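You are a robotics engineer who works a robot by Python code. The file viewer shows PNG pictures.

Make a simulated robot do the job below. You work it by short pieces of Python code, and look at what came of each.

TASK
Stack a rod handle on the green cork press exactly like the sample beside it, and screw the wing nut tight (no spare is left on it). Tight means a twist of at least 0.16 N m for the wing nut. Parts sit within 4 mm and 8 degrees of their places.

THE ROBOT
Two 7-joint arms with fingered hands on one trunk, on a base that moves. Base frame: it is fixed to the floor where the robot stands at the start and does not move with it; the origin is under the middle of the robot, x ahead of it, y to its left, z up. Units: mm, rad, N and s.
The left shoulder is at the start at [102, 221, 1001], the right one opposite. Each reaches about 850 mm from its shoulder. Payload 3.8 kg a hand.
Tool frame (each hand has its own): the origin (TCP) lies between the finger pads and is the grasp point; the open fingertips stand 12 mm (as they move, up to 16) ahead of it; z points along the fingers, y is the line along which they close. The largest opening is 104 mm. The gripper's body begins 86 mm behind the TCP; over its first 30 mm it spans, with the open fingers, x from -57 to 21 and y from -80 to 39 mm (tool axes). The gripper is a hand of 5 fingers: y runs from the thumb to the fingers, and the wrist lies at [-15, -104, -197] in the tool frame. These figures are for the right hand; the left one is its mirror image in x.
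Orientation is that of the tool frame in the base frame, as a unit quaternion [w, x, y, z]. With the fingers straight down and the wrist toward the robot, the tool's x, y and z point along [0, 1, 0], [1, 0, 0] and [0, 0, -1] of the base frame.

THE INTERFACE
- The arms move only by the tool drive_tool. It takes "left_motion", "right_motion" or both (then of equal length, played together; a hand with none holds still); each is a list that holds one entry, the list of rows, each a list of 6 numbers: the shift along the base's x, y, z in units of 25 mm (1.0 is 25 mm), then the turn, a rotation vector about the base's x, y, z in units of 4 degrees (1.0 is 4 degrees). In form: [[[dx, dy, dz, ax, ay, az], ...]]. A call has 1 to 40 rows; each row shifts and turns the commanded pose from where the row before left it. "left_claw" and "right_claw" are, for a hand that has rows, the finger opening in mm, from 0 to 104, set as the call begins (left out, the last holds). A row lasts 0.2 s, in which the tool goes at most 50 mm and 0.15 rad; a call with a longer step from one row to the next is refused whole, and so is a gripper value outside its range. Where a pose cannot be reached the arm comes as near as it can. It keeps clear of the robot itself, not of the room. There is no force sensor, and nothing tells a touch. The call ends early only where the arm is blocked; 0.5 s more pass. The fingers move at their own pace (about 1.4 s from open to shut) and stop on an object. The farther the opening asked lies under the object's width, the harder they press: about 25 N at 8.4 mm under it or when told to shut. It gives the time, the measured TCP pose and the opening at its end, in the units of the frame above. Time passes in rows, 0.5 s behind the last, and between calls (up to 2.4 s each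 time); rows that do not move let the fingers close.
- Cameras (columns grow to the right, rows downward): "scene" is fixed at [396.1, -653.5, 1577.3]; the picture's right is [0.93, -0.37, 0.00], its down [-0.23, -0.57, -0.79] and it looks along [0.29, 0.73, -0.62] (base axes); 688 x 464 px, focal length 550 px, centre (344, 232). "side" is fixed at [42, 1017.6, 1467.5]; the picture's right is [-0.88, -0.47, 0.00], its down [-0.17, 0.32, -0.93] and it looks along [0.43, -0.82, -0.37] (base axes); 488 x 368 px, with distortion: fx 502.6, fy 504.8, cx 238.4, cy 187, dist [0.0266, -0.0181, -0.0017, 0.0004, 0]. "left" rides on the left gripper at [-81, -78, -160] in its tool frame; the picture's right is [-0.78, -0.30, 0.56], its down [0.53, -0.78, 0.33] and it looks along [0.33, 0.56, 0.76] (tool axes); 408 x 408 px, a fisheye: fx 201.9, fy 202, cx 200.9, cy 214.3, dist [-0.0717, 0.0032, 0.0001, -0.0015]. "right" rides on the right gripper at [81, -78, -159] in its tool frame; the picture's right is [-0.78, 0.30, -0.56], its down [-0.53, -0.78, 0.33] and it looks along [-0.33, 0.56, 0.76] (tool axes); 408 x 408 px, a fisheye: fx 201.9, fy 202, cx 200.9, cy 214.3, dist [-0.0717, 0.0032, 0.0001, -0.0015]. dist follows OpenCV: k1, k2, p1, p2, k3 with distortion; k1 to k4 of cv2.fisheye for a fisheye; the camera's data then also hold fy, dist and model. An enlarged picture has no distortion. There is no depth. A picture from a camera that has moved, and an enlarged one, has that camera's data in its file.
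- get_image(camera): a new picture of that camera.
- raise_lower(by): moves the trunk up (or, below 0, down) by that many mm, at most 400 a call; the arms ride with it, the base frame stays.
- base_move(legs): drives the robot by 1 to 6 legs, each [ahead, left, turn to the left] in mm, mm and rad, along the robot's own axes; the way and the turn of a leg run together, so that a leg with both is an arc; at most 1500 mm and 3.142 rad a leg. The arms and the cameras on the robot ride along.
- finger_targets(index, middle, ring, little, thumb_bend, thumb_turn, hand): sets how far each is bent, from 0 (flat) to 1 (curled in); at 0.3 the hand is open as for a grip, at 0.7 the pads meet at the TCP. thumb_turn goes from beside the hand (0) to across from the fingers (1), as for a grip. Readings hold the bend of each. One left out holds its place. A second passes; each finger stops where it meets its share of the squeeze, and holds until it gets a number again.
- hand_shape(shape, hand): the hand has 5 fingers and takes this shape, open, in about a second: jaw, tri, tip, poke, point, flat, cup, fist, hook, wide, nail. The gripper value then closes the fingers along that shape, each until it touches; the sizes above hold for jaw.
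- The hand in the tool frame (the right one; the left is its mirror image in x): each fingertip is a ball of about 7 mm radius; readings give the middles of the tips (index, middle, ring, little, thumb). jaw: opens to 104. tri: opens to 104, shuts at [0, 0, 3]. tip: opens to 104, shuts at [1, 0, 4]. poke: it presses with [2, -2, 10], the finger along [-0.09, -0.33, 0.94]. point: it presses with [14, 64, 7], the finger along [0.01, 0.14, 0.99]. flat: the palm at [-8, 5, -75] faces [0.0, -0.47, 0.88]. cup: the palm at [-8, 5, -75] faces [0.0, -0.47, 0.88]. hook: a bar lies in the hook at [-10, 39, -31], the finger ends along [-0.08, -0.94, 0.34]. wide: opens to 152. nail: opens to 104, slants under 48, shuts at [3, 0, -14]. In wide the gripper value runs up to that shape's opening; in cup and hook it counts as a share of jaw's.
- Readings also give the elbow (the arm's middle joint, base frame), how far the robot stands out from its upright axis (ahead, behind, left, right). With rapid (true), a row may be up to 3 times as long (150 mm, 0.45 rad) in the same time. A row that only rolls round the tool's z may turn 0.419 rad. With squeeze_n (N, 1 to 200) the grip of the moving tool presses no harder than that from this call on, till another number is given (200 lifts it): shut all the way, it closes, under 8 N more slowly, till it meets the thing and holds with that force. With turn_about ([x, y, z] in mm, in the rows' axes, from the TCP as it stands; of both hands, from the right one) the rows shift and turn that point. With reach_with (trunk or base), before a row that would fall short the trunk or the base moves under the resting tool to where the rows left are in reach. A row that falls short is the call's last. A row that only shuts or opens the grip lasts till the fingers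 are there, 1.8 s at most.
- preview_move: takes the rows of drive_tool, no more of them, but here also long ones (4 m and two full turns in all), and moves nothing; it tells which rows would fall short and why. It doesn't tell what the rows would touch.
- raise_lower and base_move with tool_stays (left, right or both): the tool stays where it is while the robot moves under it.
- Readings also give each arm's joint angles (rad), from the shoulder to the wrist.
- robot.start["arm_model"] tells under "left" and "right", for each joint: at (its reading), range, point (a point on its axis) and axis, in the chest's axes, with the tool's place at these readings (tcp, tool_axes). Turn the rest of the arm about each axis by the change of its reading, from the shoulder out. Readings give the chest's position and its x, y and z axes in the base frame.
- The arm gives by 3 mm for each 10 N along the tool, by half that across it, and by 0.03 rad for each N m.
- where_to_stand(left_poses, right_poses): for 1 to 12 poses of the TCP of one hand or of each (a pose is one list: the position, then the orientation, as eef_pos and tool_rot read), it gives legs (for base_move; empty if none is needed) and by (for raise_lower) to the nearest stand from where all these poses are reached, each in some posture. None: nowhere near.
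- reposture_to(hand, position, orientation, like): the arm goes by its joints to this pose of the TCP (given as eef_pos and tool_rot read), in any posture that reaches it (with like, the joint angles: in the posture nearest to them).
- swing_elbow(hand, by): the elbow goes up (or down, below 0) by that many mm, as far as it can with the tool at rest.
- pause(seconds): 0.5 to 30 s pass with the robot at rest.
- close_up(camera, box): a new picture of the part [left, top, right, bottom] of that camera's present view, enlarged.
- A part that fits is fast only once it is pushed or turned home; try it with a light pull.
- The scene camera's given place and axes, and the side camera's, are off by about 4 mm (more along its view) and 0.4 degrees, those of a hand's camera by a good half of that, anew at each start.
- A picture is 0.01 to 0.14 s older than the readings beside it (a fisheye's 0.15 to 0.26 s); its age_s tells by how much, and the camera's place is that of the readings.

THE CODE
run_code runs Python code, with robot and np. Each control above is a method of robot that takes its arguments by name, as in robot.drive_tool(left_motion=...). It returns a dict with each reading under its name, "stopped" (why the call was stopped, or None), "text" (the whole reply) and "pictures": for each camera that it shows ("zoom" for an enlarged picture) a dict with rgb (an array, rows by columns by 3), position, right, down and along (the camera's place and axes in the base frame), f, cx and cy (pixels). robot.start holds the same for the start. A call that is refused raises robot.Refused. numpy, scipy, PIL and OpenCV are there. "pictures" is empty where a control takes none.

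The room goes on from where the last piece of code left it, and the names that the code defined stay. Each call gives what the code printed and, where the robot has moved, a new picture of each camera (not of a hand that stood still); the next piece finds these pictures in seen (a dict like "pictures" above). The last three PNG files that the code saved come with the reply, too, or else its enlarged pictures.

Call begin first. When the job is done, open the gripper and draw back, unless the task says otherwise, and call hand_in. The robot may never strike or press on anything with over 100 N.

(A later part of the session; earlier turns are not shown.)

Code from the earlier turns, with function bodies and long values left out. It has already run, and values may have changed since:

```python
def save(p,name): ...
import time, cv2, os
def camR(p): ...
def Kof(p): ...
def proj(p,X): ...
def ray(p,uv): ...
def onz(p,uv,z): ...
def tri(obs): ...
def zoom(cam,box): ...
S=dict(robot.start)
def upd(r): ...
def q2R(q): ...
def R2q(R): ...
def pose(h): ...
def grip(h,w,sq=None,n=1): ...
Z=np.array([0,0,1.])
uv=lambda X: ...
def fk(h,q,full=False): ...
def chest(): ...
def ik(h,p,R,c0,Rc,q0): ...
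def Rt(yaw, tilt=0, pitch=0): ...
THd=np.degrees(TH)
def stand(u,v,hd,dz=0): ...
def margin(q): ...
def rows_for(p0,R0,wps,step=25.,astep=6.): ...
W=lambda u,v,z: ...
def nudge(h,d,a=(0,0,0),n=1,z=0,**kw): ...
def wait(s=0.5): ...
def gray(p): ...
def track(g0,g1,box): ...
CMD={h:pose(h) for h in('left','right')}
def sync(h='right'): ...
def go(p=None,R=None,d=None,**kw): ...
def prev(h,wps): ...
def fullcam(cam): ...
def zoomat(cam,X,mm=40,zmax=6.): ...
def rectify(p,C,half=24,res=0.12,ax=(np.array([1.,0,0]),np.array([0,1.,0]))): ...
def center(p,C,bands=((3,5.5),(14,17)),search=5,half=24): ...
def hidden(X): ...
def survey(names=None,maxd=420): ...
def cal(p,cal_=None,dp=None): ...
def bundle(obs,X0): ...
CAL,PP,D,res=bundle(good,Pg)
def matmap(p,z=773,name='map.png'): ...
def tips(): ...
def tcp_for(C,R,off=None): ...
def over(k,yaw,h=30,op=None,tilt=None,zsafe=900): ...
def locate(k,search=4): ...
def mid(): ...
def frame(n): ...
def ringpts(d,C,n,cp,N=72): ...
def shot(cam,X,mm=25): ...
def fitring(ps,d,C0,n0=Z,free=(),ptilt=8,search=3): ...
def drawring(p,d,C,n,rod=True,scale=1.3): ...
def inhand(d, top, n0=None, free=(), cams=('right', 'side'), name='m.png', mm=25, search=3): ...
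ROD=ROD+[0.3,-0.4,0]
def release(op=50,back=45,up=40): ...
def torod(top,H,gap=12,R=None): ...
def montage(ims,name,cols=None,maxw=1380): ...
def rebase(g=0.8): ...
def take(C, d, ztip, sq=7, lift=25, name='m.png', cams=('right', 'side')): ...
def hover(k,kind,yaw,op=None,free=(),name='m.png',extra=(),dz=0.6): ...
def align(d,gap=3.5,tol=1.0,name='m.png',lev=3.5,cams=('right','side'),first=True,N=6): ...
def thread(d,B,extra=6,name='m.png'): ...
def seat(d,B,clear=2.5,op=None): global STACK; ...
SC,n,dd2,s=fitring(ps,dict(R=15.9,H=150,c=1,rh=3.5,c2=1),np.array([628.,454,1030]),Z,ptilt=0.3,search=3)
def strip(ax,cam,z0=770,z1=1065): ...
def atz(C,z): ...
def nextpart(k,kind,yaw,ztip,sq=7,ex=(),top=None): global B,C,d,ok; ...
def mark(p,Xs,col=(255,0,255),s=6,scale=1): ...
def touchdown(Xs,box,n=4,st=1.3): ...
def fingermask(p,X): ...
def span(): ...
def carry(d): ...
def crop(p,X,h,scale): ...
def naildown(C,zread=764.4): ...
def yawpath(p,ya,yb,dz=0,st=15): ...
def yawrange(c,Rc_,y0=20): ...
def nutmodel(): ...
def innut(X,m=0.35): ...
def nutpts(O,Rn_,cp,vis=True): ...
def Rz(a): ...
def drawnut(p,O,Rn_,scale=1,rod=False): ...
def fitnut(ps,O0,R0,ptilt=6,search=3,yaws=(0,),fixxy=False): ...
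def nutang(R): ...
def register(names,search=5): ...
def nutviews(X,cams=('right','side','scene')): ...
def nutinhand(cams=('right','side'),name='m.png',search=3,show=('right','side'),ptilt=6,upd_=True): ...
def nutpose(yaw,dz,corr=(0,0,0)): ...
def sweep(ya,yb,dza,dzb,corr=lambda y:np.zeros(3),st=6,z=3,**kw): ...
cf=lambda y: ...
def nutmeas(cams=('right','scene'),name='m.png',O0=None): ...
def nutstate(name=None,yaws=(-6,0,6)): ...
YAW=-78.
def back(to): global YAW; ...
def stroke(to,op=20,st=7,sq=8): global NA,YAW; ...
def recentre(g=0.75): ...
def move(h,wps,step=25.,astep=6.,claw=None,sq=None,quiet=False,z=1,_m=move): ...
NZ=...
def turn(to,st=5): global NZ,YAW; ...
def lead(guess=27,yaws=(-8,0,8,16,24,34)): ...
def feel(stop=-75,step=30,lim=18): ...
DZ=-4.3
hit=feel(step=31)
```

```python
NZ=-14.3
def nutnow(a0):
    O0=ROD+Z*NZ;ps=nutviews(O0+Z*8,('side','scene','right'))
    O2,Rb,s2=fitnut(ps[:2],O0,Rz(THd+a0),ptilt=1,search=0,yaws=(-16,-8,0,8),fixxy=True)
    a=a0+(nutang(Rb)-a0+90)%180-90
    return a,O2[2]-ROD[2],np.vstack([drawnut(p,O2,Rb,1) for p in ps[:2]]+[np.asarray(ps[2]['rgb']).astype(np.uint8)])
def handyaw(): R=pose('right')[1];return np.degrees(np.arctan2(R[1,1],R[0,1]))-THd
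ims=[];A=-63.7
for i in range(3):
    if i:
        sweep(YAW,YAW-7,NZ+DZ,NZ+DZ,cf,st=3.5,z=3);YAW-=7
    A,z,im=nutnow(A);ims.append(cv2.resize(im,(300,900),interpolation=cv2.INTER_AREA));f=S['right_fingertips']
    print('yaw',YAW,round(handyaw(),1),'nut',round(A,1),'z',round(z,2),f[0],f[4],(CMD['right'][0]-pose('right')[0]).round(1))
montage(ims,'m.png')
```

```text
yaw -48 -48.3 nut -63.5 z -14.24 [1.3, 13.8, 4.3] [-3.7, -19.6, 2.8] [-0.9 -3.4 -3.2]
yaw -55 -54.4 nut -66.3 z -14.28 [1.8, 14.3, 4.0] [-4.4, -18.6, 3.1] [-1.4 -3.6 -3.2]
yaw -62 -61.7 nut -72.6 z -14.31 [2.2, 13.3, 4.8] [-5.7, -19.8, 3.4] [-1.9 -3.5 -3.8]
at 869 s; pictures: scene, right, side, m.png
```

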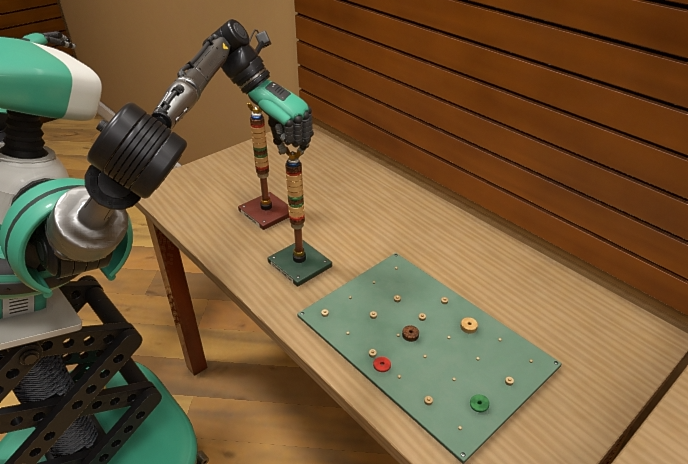

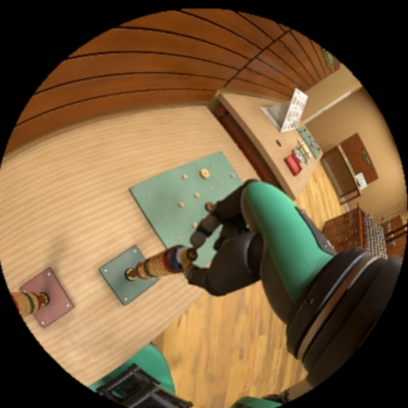

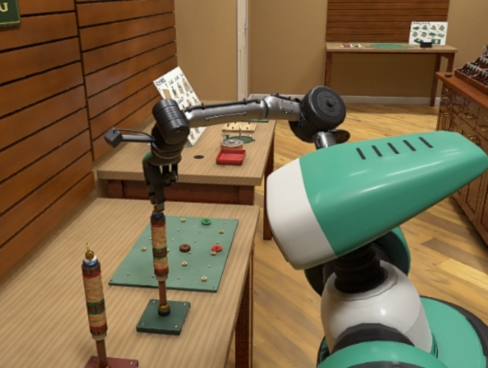

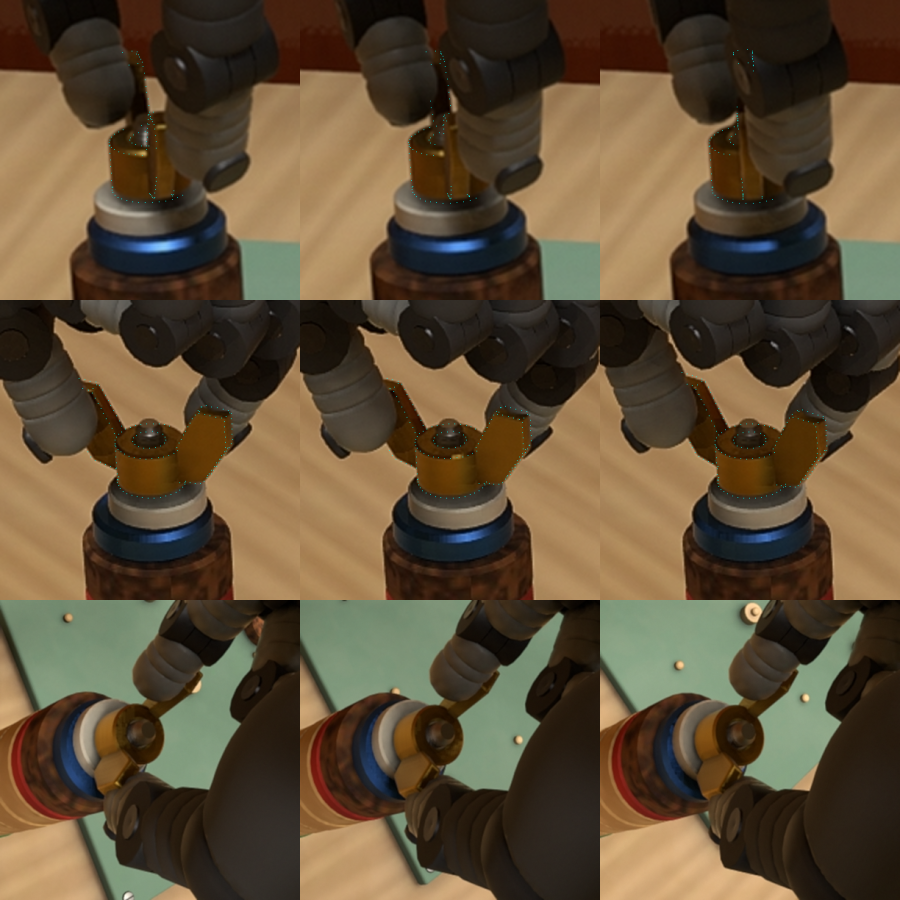

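```python
pc0,Rc0=CMD['right'];ex_=Rc0[:,0];Xh=pose('right')[0]+Z*110
def bodyshot(): return shot('side',Xh,60)
b0=bodyshot();g0=gray(b0);u0=proj(b0,Xh)[0];kpx=(proj(b0,Xh+ex_)[0]-u0);print(kpx,u0)
bx=(int(u0[0])-60,int(u0[1])-50,int(u0[0])+40,int(u0[1])+60)
LOG=[]
def sample(s_):
    go(pc0+ex_*s_,step=2,z=2,quiet=True);t,R=pose('right');f=S['right_fingertips'];m=track(g0,gray(bodyshot()),bx)
    LOG.append((s_,(t-pc0)@ex_,m[0]/kpx[0],f[0][0],f[4][0],f[0][1],f[4][1]));print(np.round(LOG[-1],2))
for s_ in(0,2,4,6,8):
    sample(s_)
A,z,im=nutnow(A);print(A,z)
montage([im[:408],im[408:816],im[816:],b0],'m.png',2)
```

```text
[-2.96  0.32] [232.68 191.67]
[  0.     3.92   0.02   2.2   -5.7   13.3  -19.8 ]
[  2.     4.28   0.55   2.2   -5.7   13.3  -19.8 ]
[  4.     5.18   1.68   1.2   -6.6   13.9  -19.5 ]
[  6.     5.34   3.04  -0.4   -6.6   15.6  -19.5 ]
[  8.     6.93   5.1    1.3   -7.1   11.9  -20.9 ]
-71.75312489288655 -14.413240767935804
at 873 s; pictures: scene, side, m.png
```

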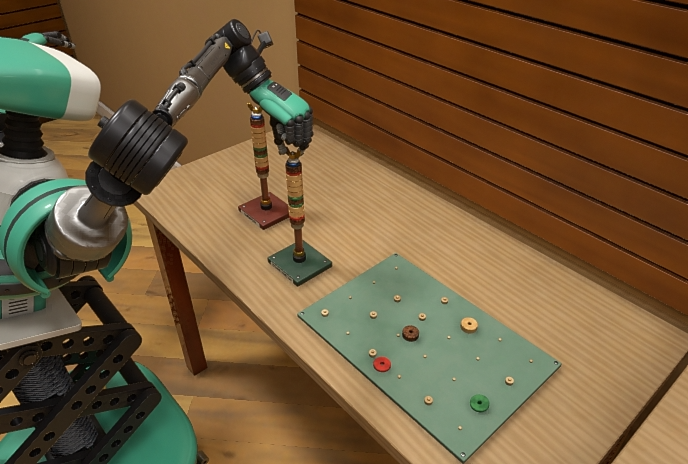

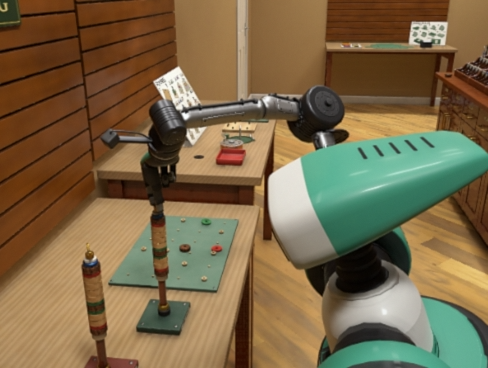

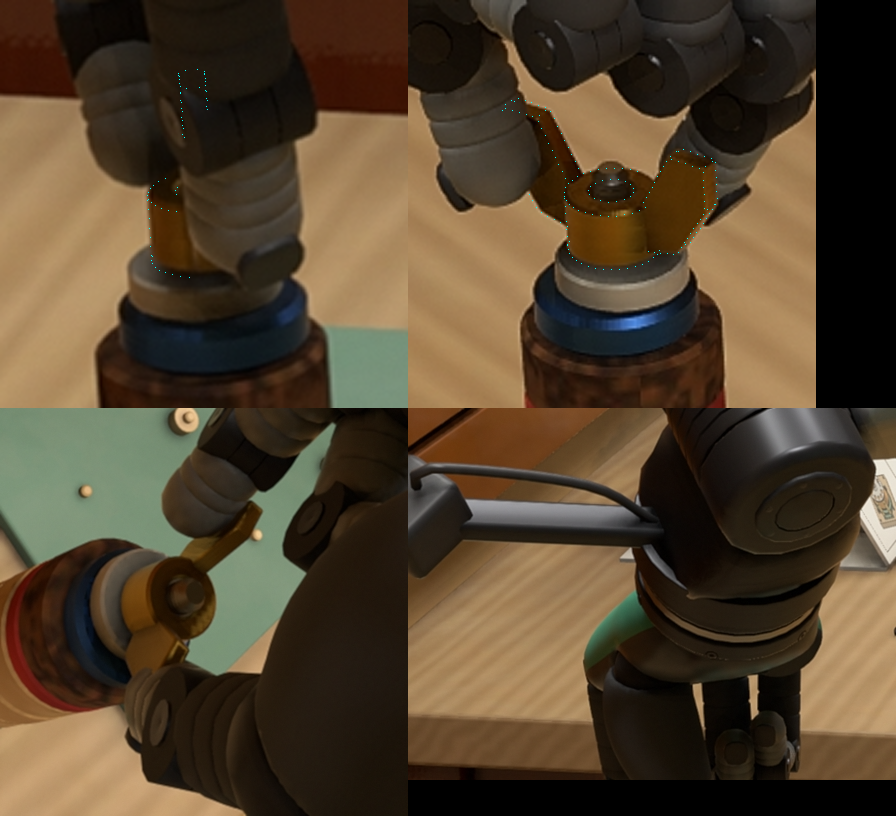

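```python
grip('right',53,n=4)
sample(8);sample(9);sample(8)
A,z,im=nutnow(A);print(A,z)
montage([im[:408],im[408:816],im[816:]],'m.png')
```

```text
[  8.     9.74   7.42  -0.3    0.1   32.8  -35.1 ]
[  9.    10.62   8.8   -0.3    0.1   32.8  -35.1 ]
[  8.     9.2    8.11  -0.3    0.1   32.8  -35.1 ]
-72.29774119896805 -14.368703168441016
at 877 s; pictures: scene, right, side, m.png
```

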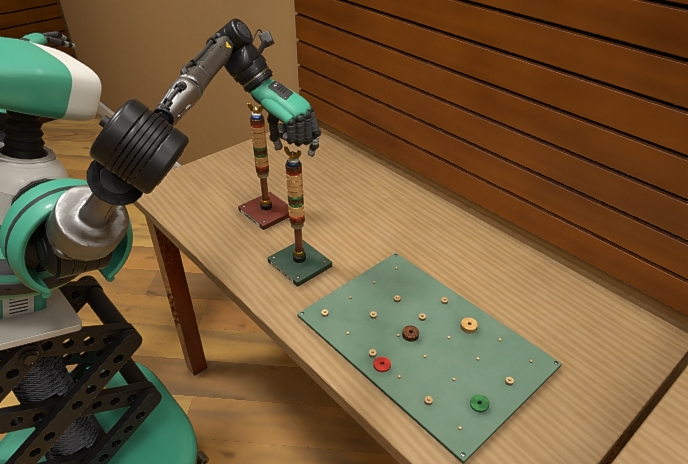

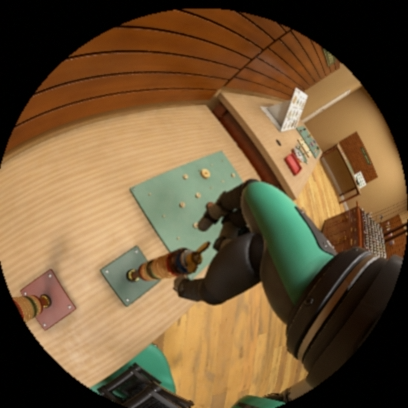

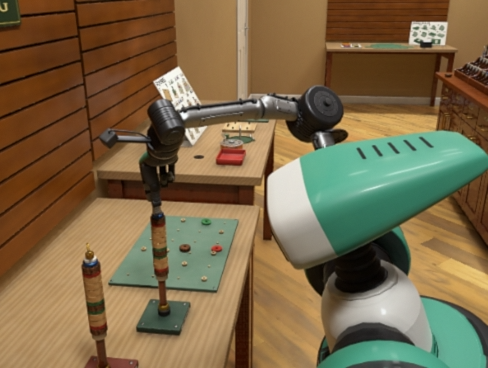

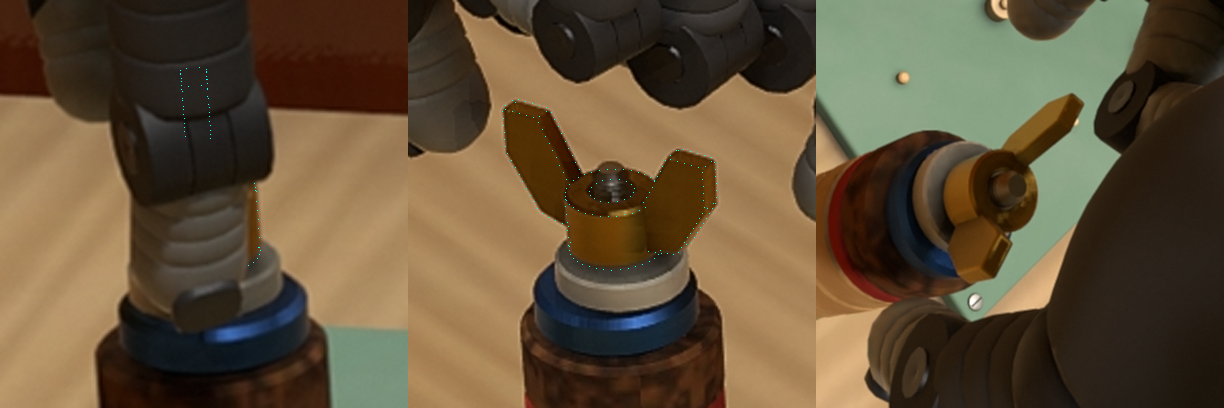

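```python
go(d=[0,0,70],step=10,quiet=True)
move('right',[(W(640,-60,1150),Rt(THd+10,0),20),(W(560,-120,1130),Rt(THd+10,10),20)],claw=90,z=3)
montage([strip(SC,'scene'),strip(ROD,'scene'),strip(SC,'side'),strip(ROD,'side')],'m2.png')
montage([shot('scene',(ROD+SC)/2*[1,1,0]+Z*915,150),shot('side',(ROD+SC)/2*[1,1,0]+Z*915,165)],'m.png')
O0=ROD+Z*NZ;ps=nutviews(O0+Z*8,('side','scene'));O2,Rb,s2=fitnut(ps,O0,Rz(THd-72),ptilt=3,search=1.5);print(O2-ROD,nutang(Rb),np.degrees(Rb[:2,2]))
```

```text
right at [ 569.    83.7 1132.6] err [-2.2  -1.59 -2.6 ] [-0.52  0.1   0.34] w 89.0 t 883.0
[  0.09  -0.29 -14.18] -72.1969360959609 [ 0.45 -0.61]
at 883 s; pictures: scene, right, side, m2.png, m.png
```

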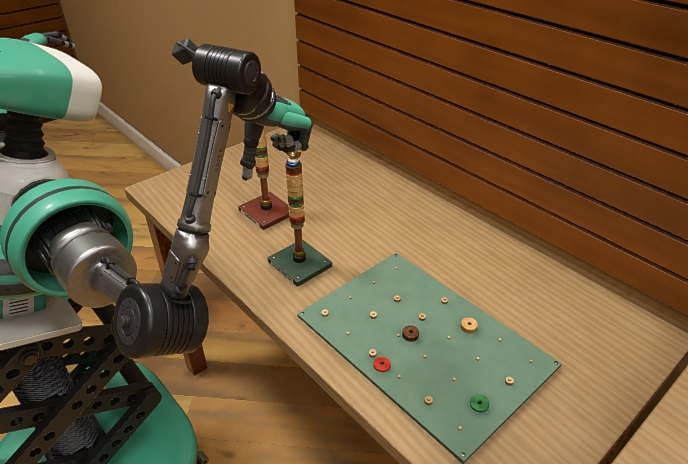

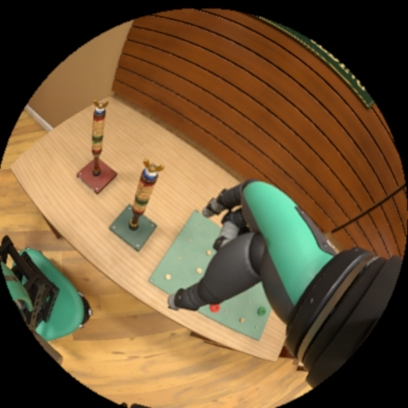

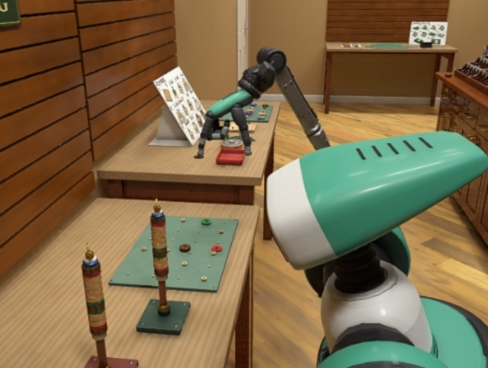

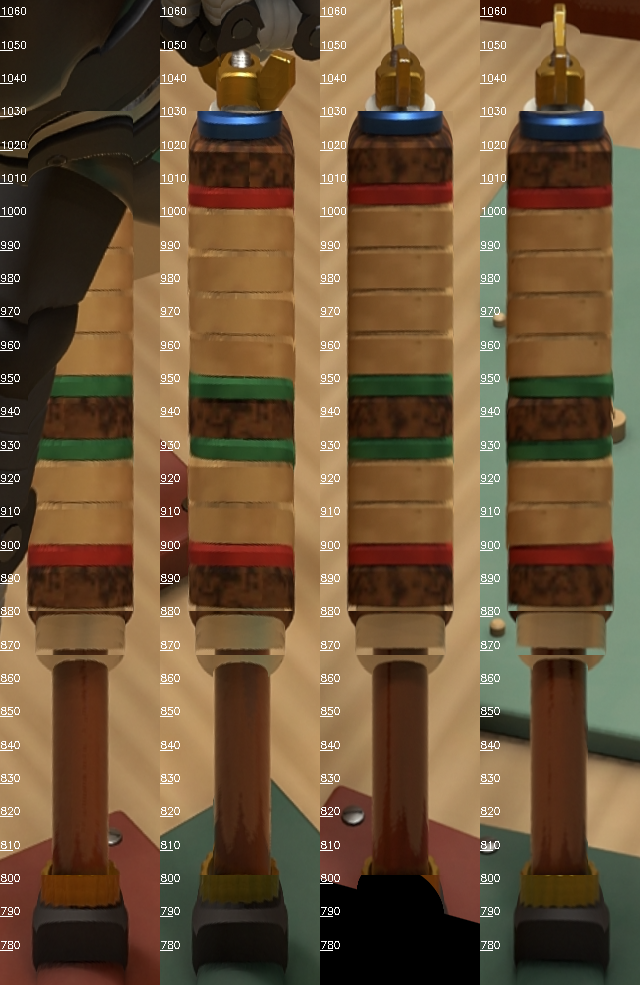

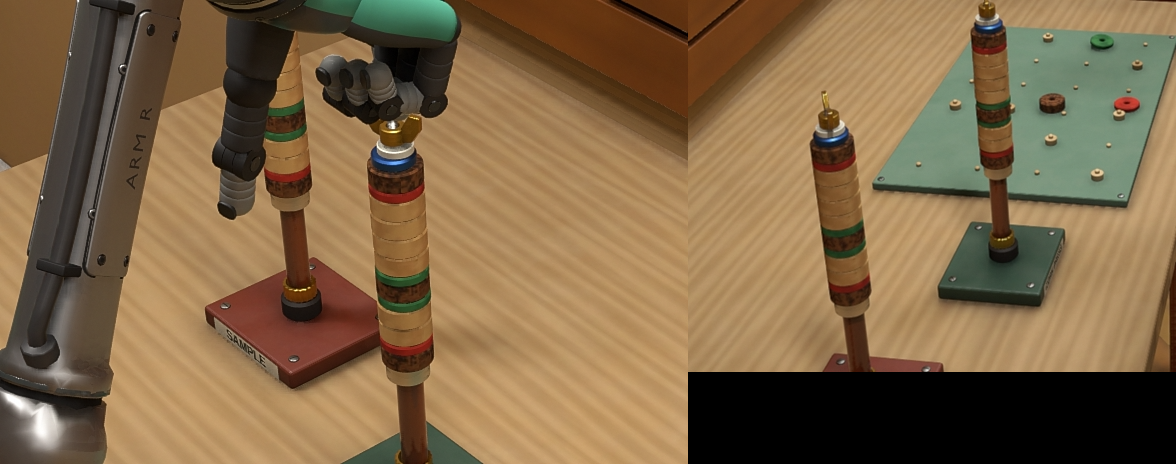

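```python
wp=[(W(520,-230,1120),Rt(THd-5,10,10),20)];print(prev('right',wp))
move('right',wp,claw=100,z=3);wait(2)
for k in('cork5','burl1','red3','green3'):
    p=shot('scene',PP[k],25);c,rs,sco,v=center(p,PP[k],((3,5.2),(14.6,17)),search=6);print(k,(c-PP[k]).round(1),round(sco,1))
ps=nutviews(O0+Z*8,('side','scene'));O2,Rb,s2=fitnut(ps,O0,Rz(THd-72),ptilt=3,search=1.5);print(O2-ROD,nutang(Rb))
montage([shot('scene',(ROD+SC)/2*[1,1,0]+Z*905,185)]+[ps[1]],'m.png')
```

```text
every row is in reach
right 
right at [ 568.6  -32.6 1122.1] err [-1.08 -2.33 -2.1 ] [-0.36  0.16  0.2 ] w 92.6 t 885.0
cork5 [-0.  0.  0.] 7.0
burl1 [0.4 0.5 0. ] 3.8
red3 [0.1 0.6 0. ] 4.2
green3 [0.2 0.1 0. ] 2.5
[ -2.26   2.9  -12.41] -72.09444694898939
at 891 s; pictures: scene, right, side, m.png
```

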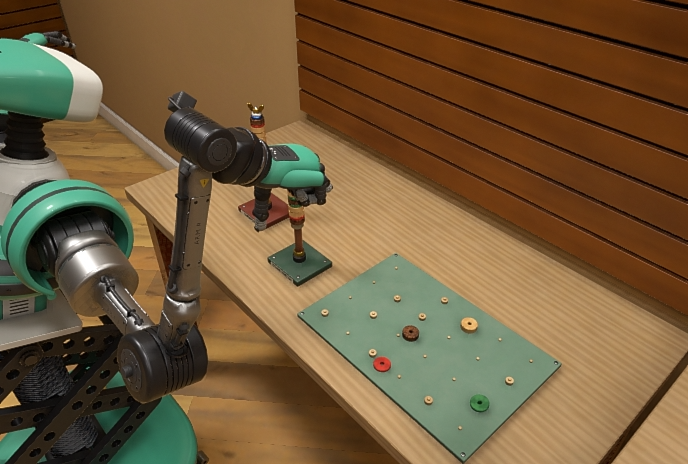

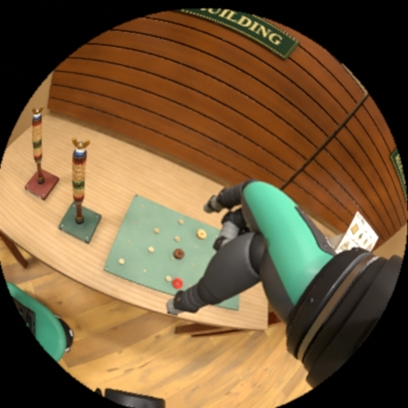

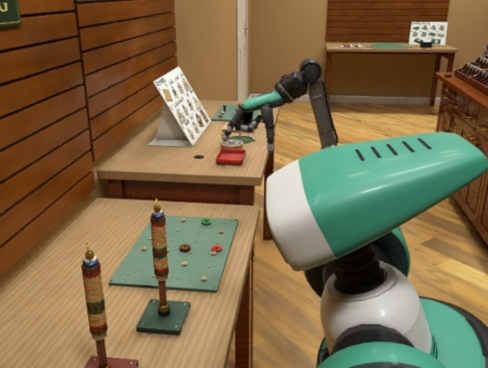

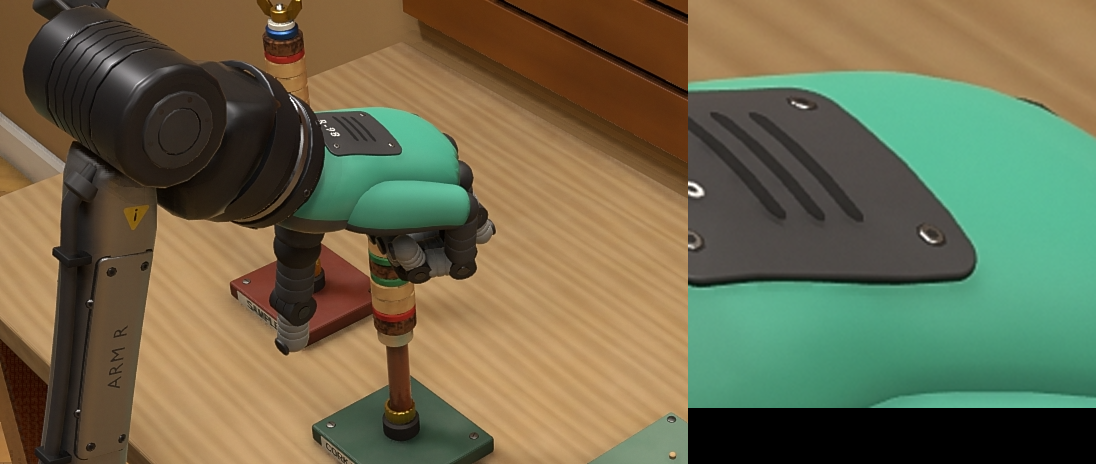

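Request:
hand_in()

```text
Handed in.
```

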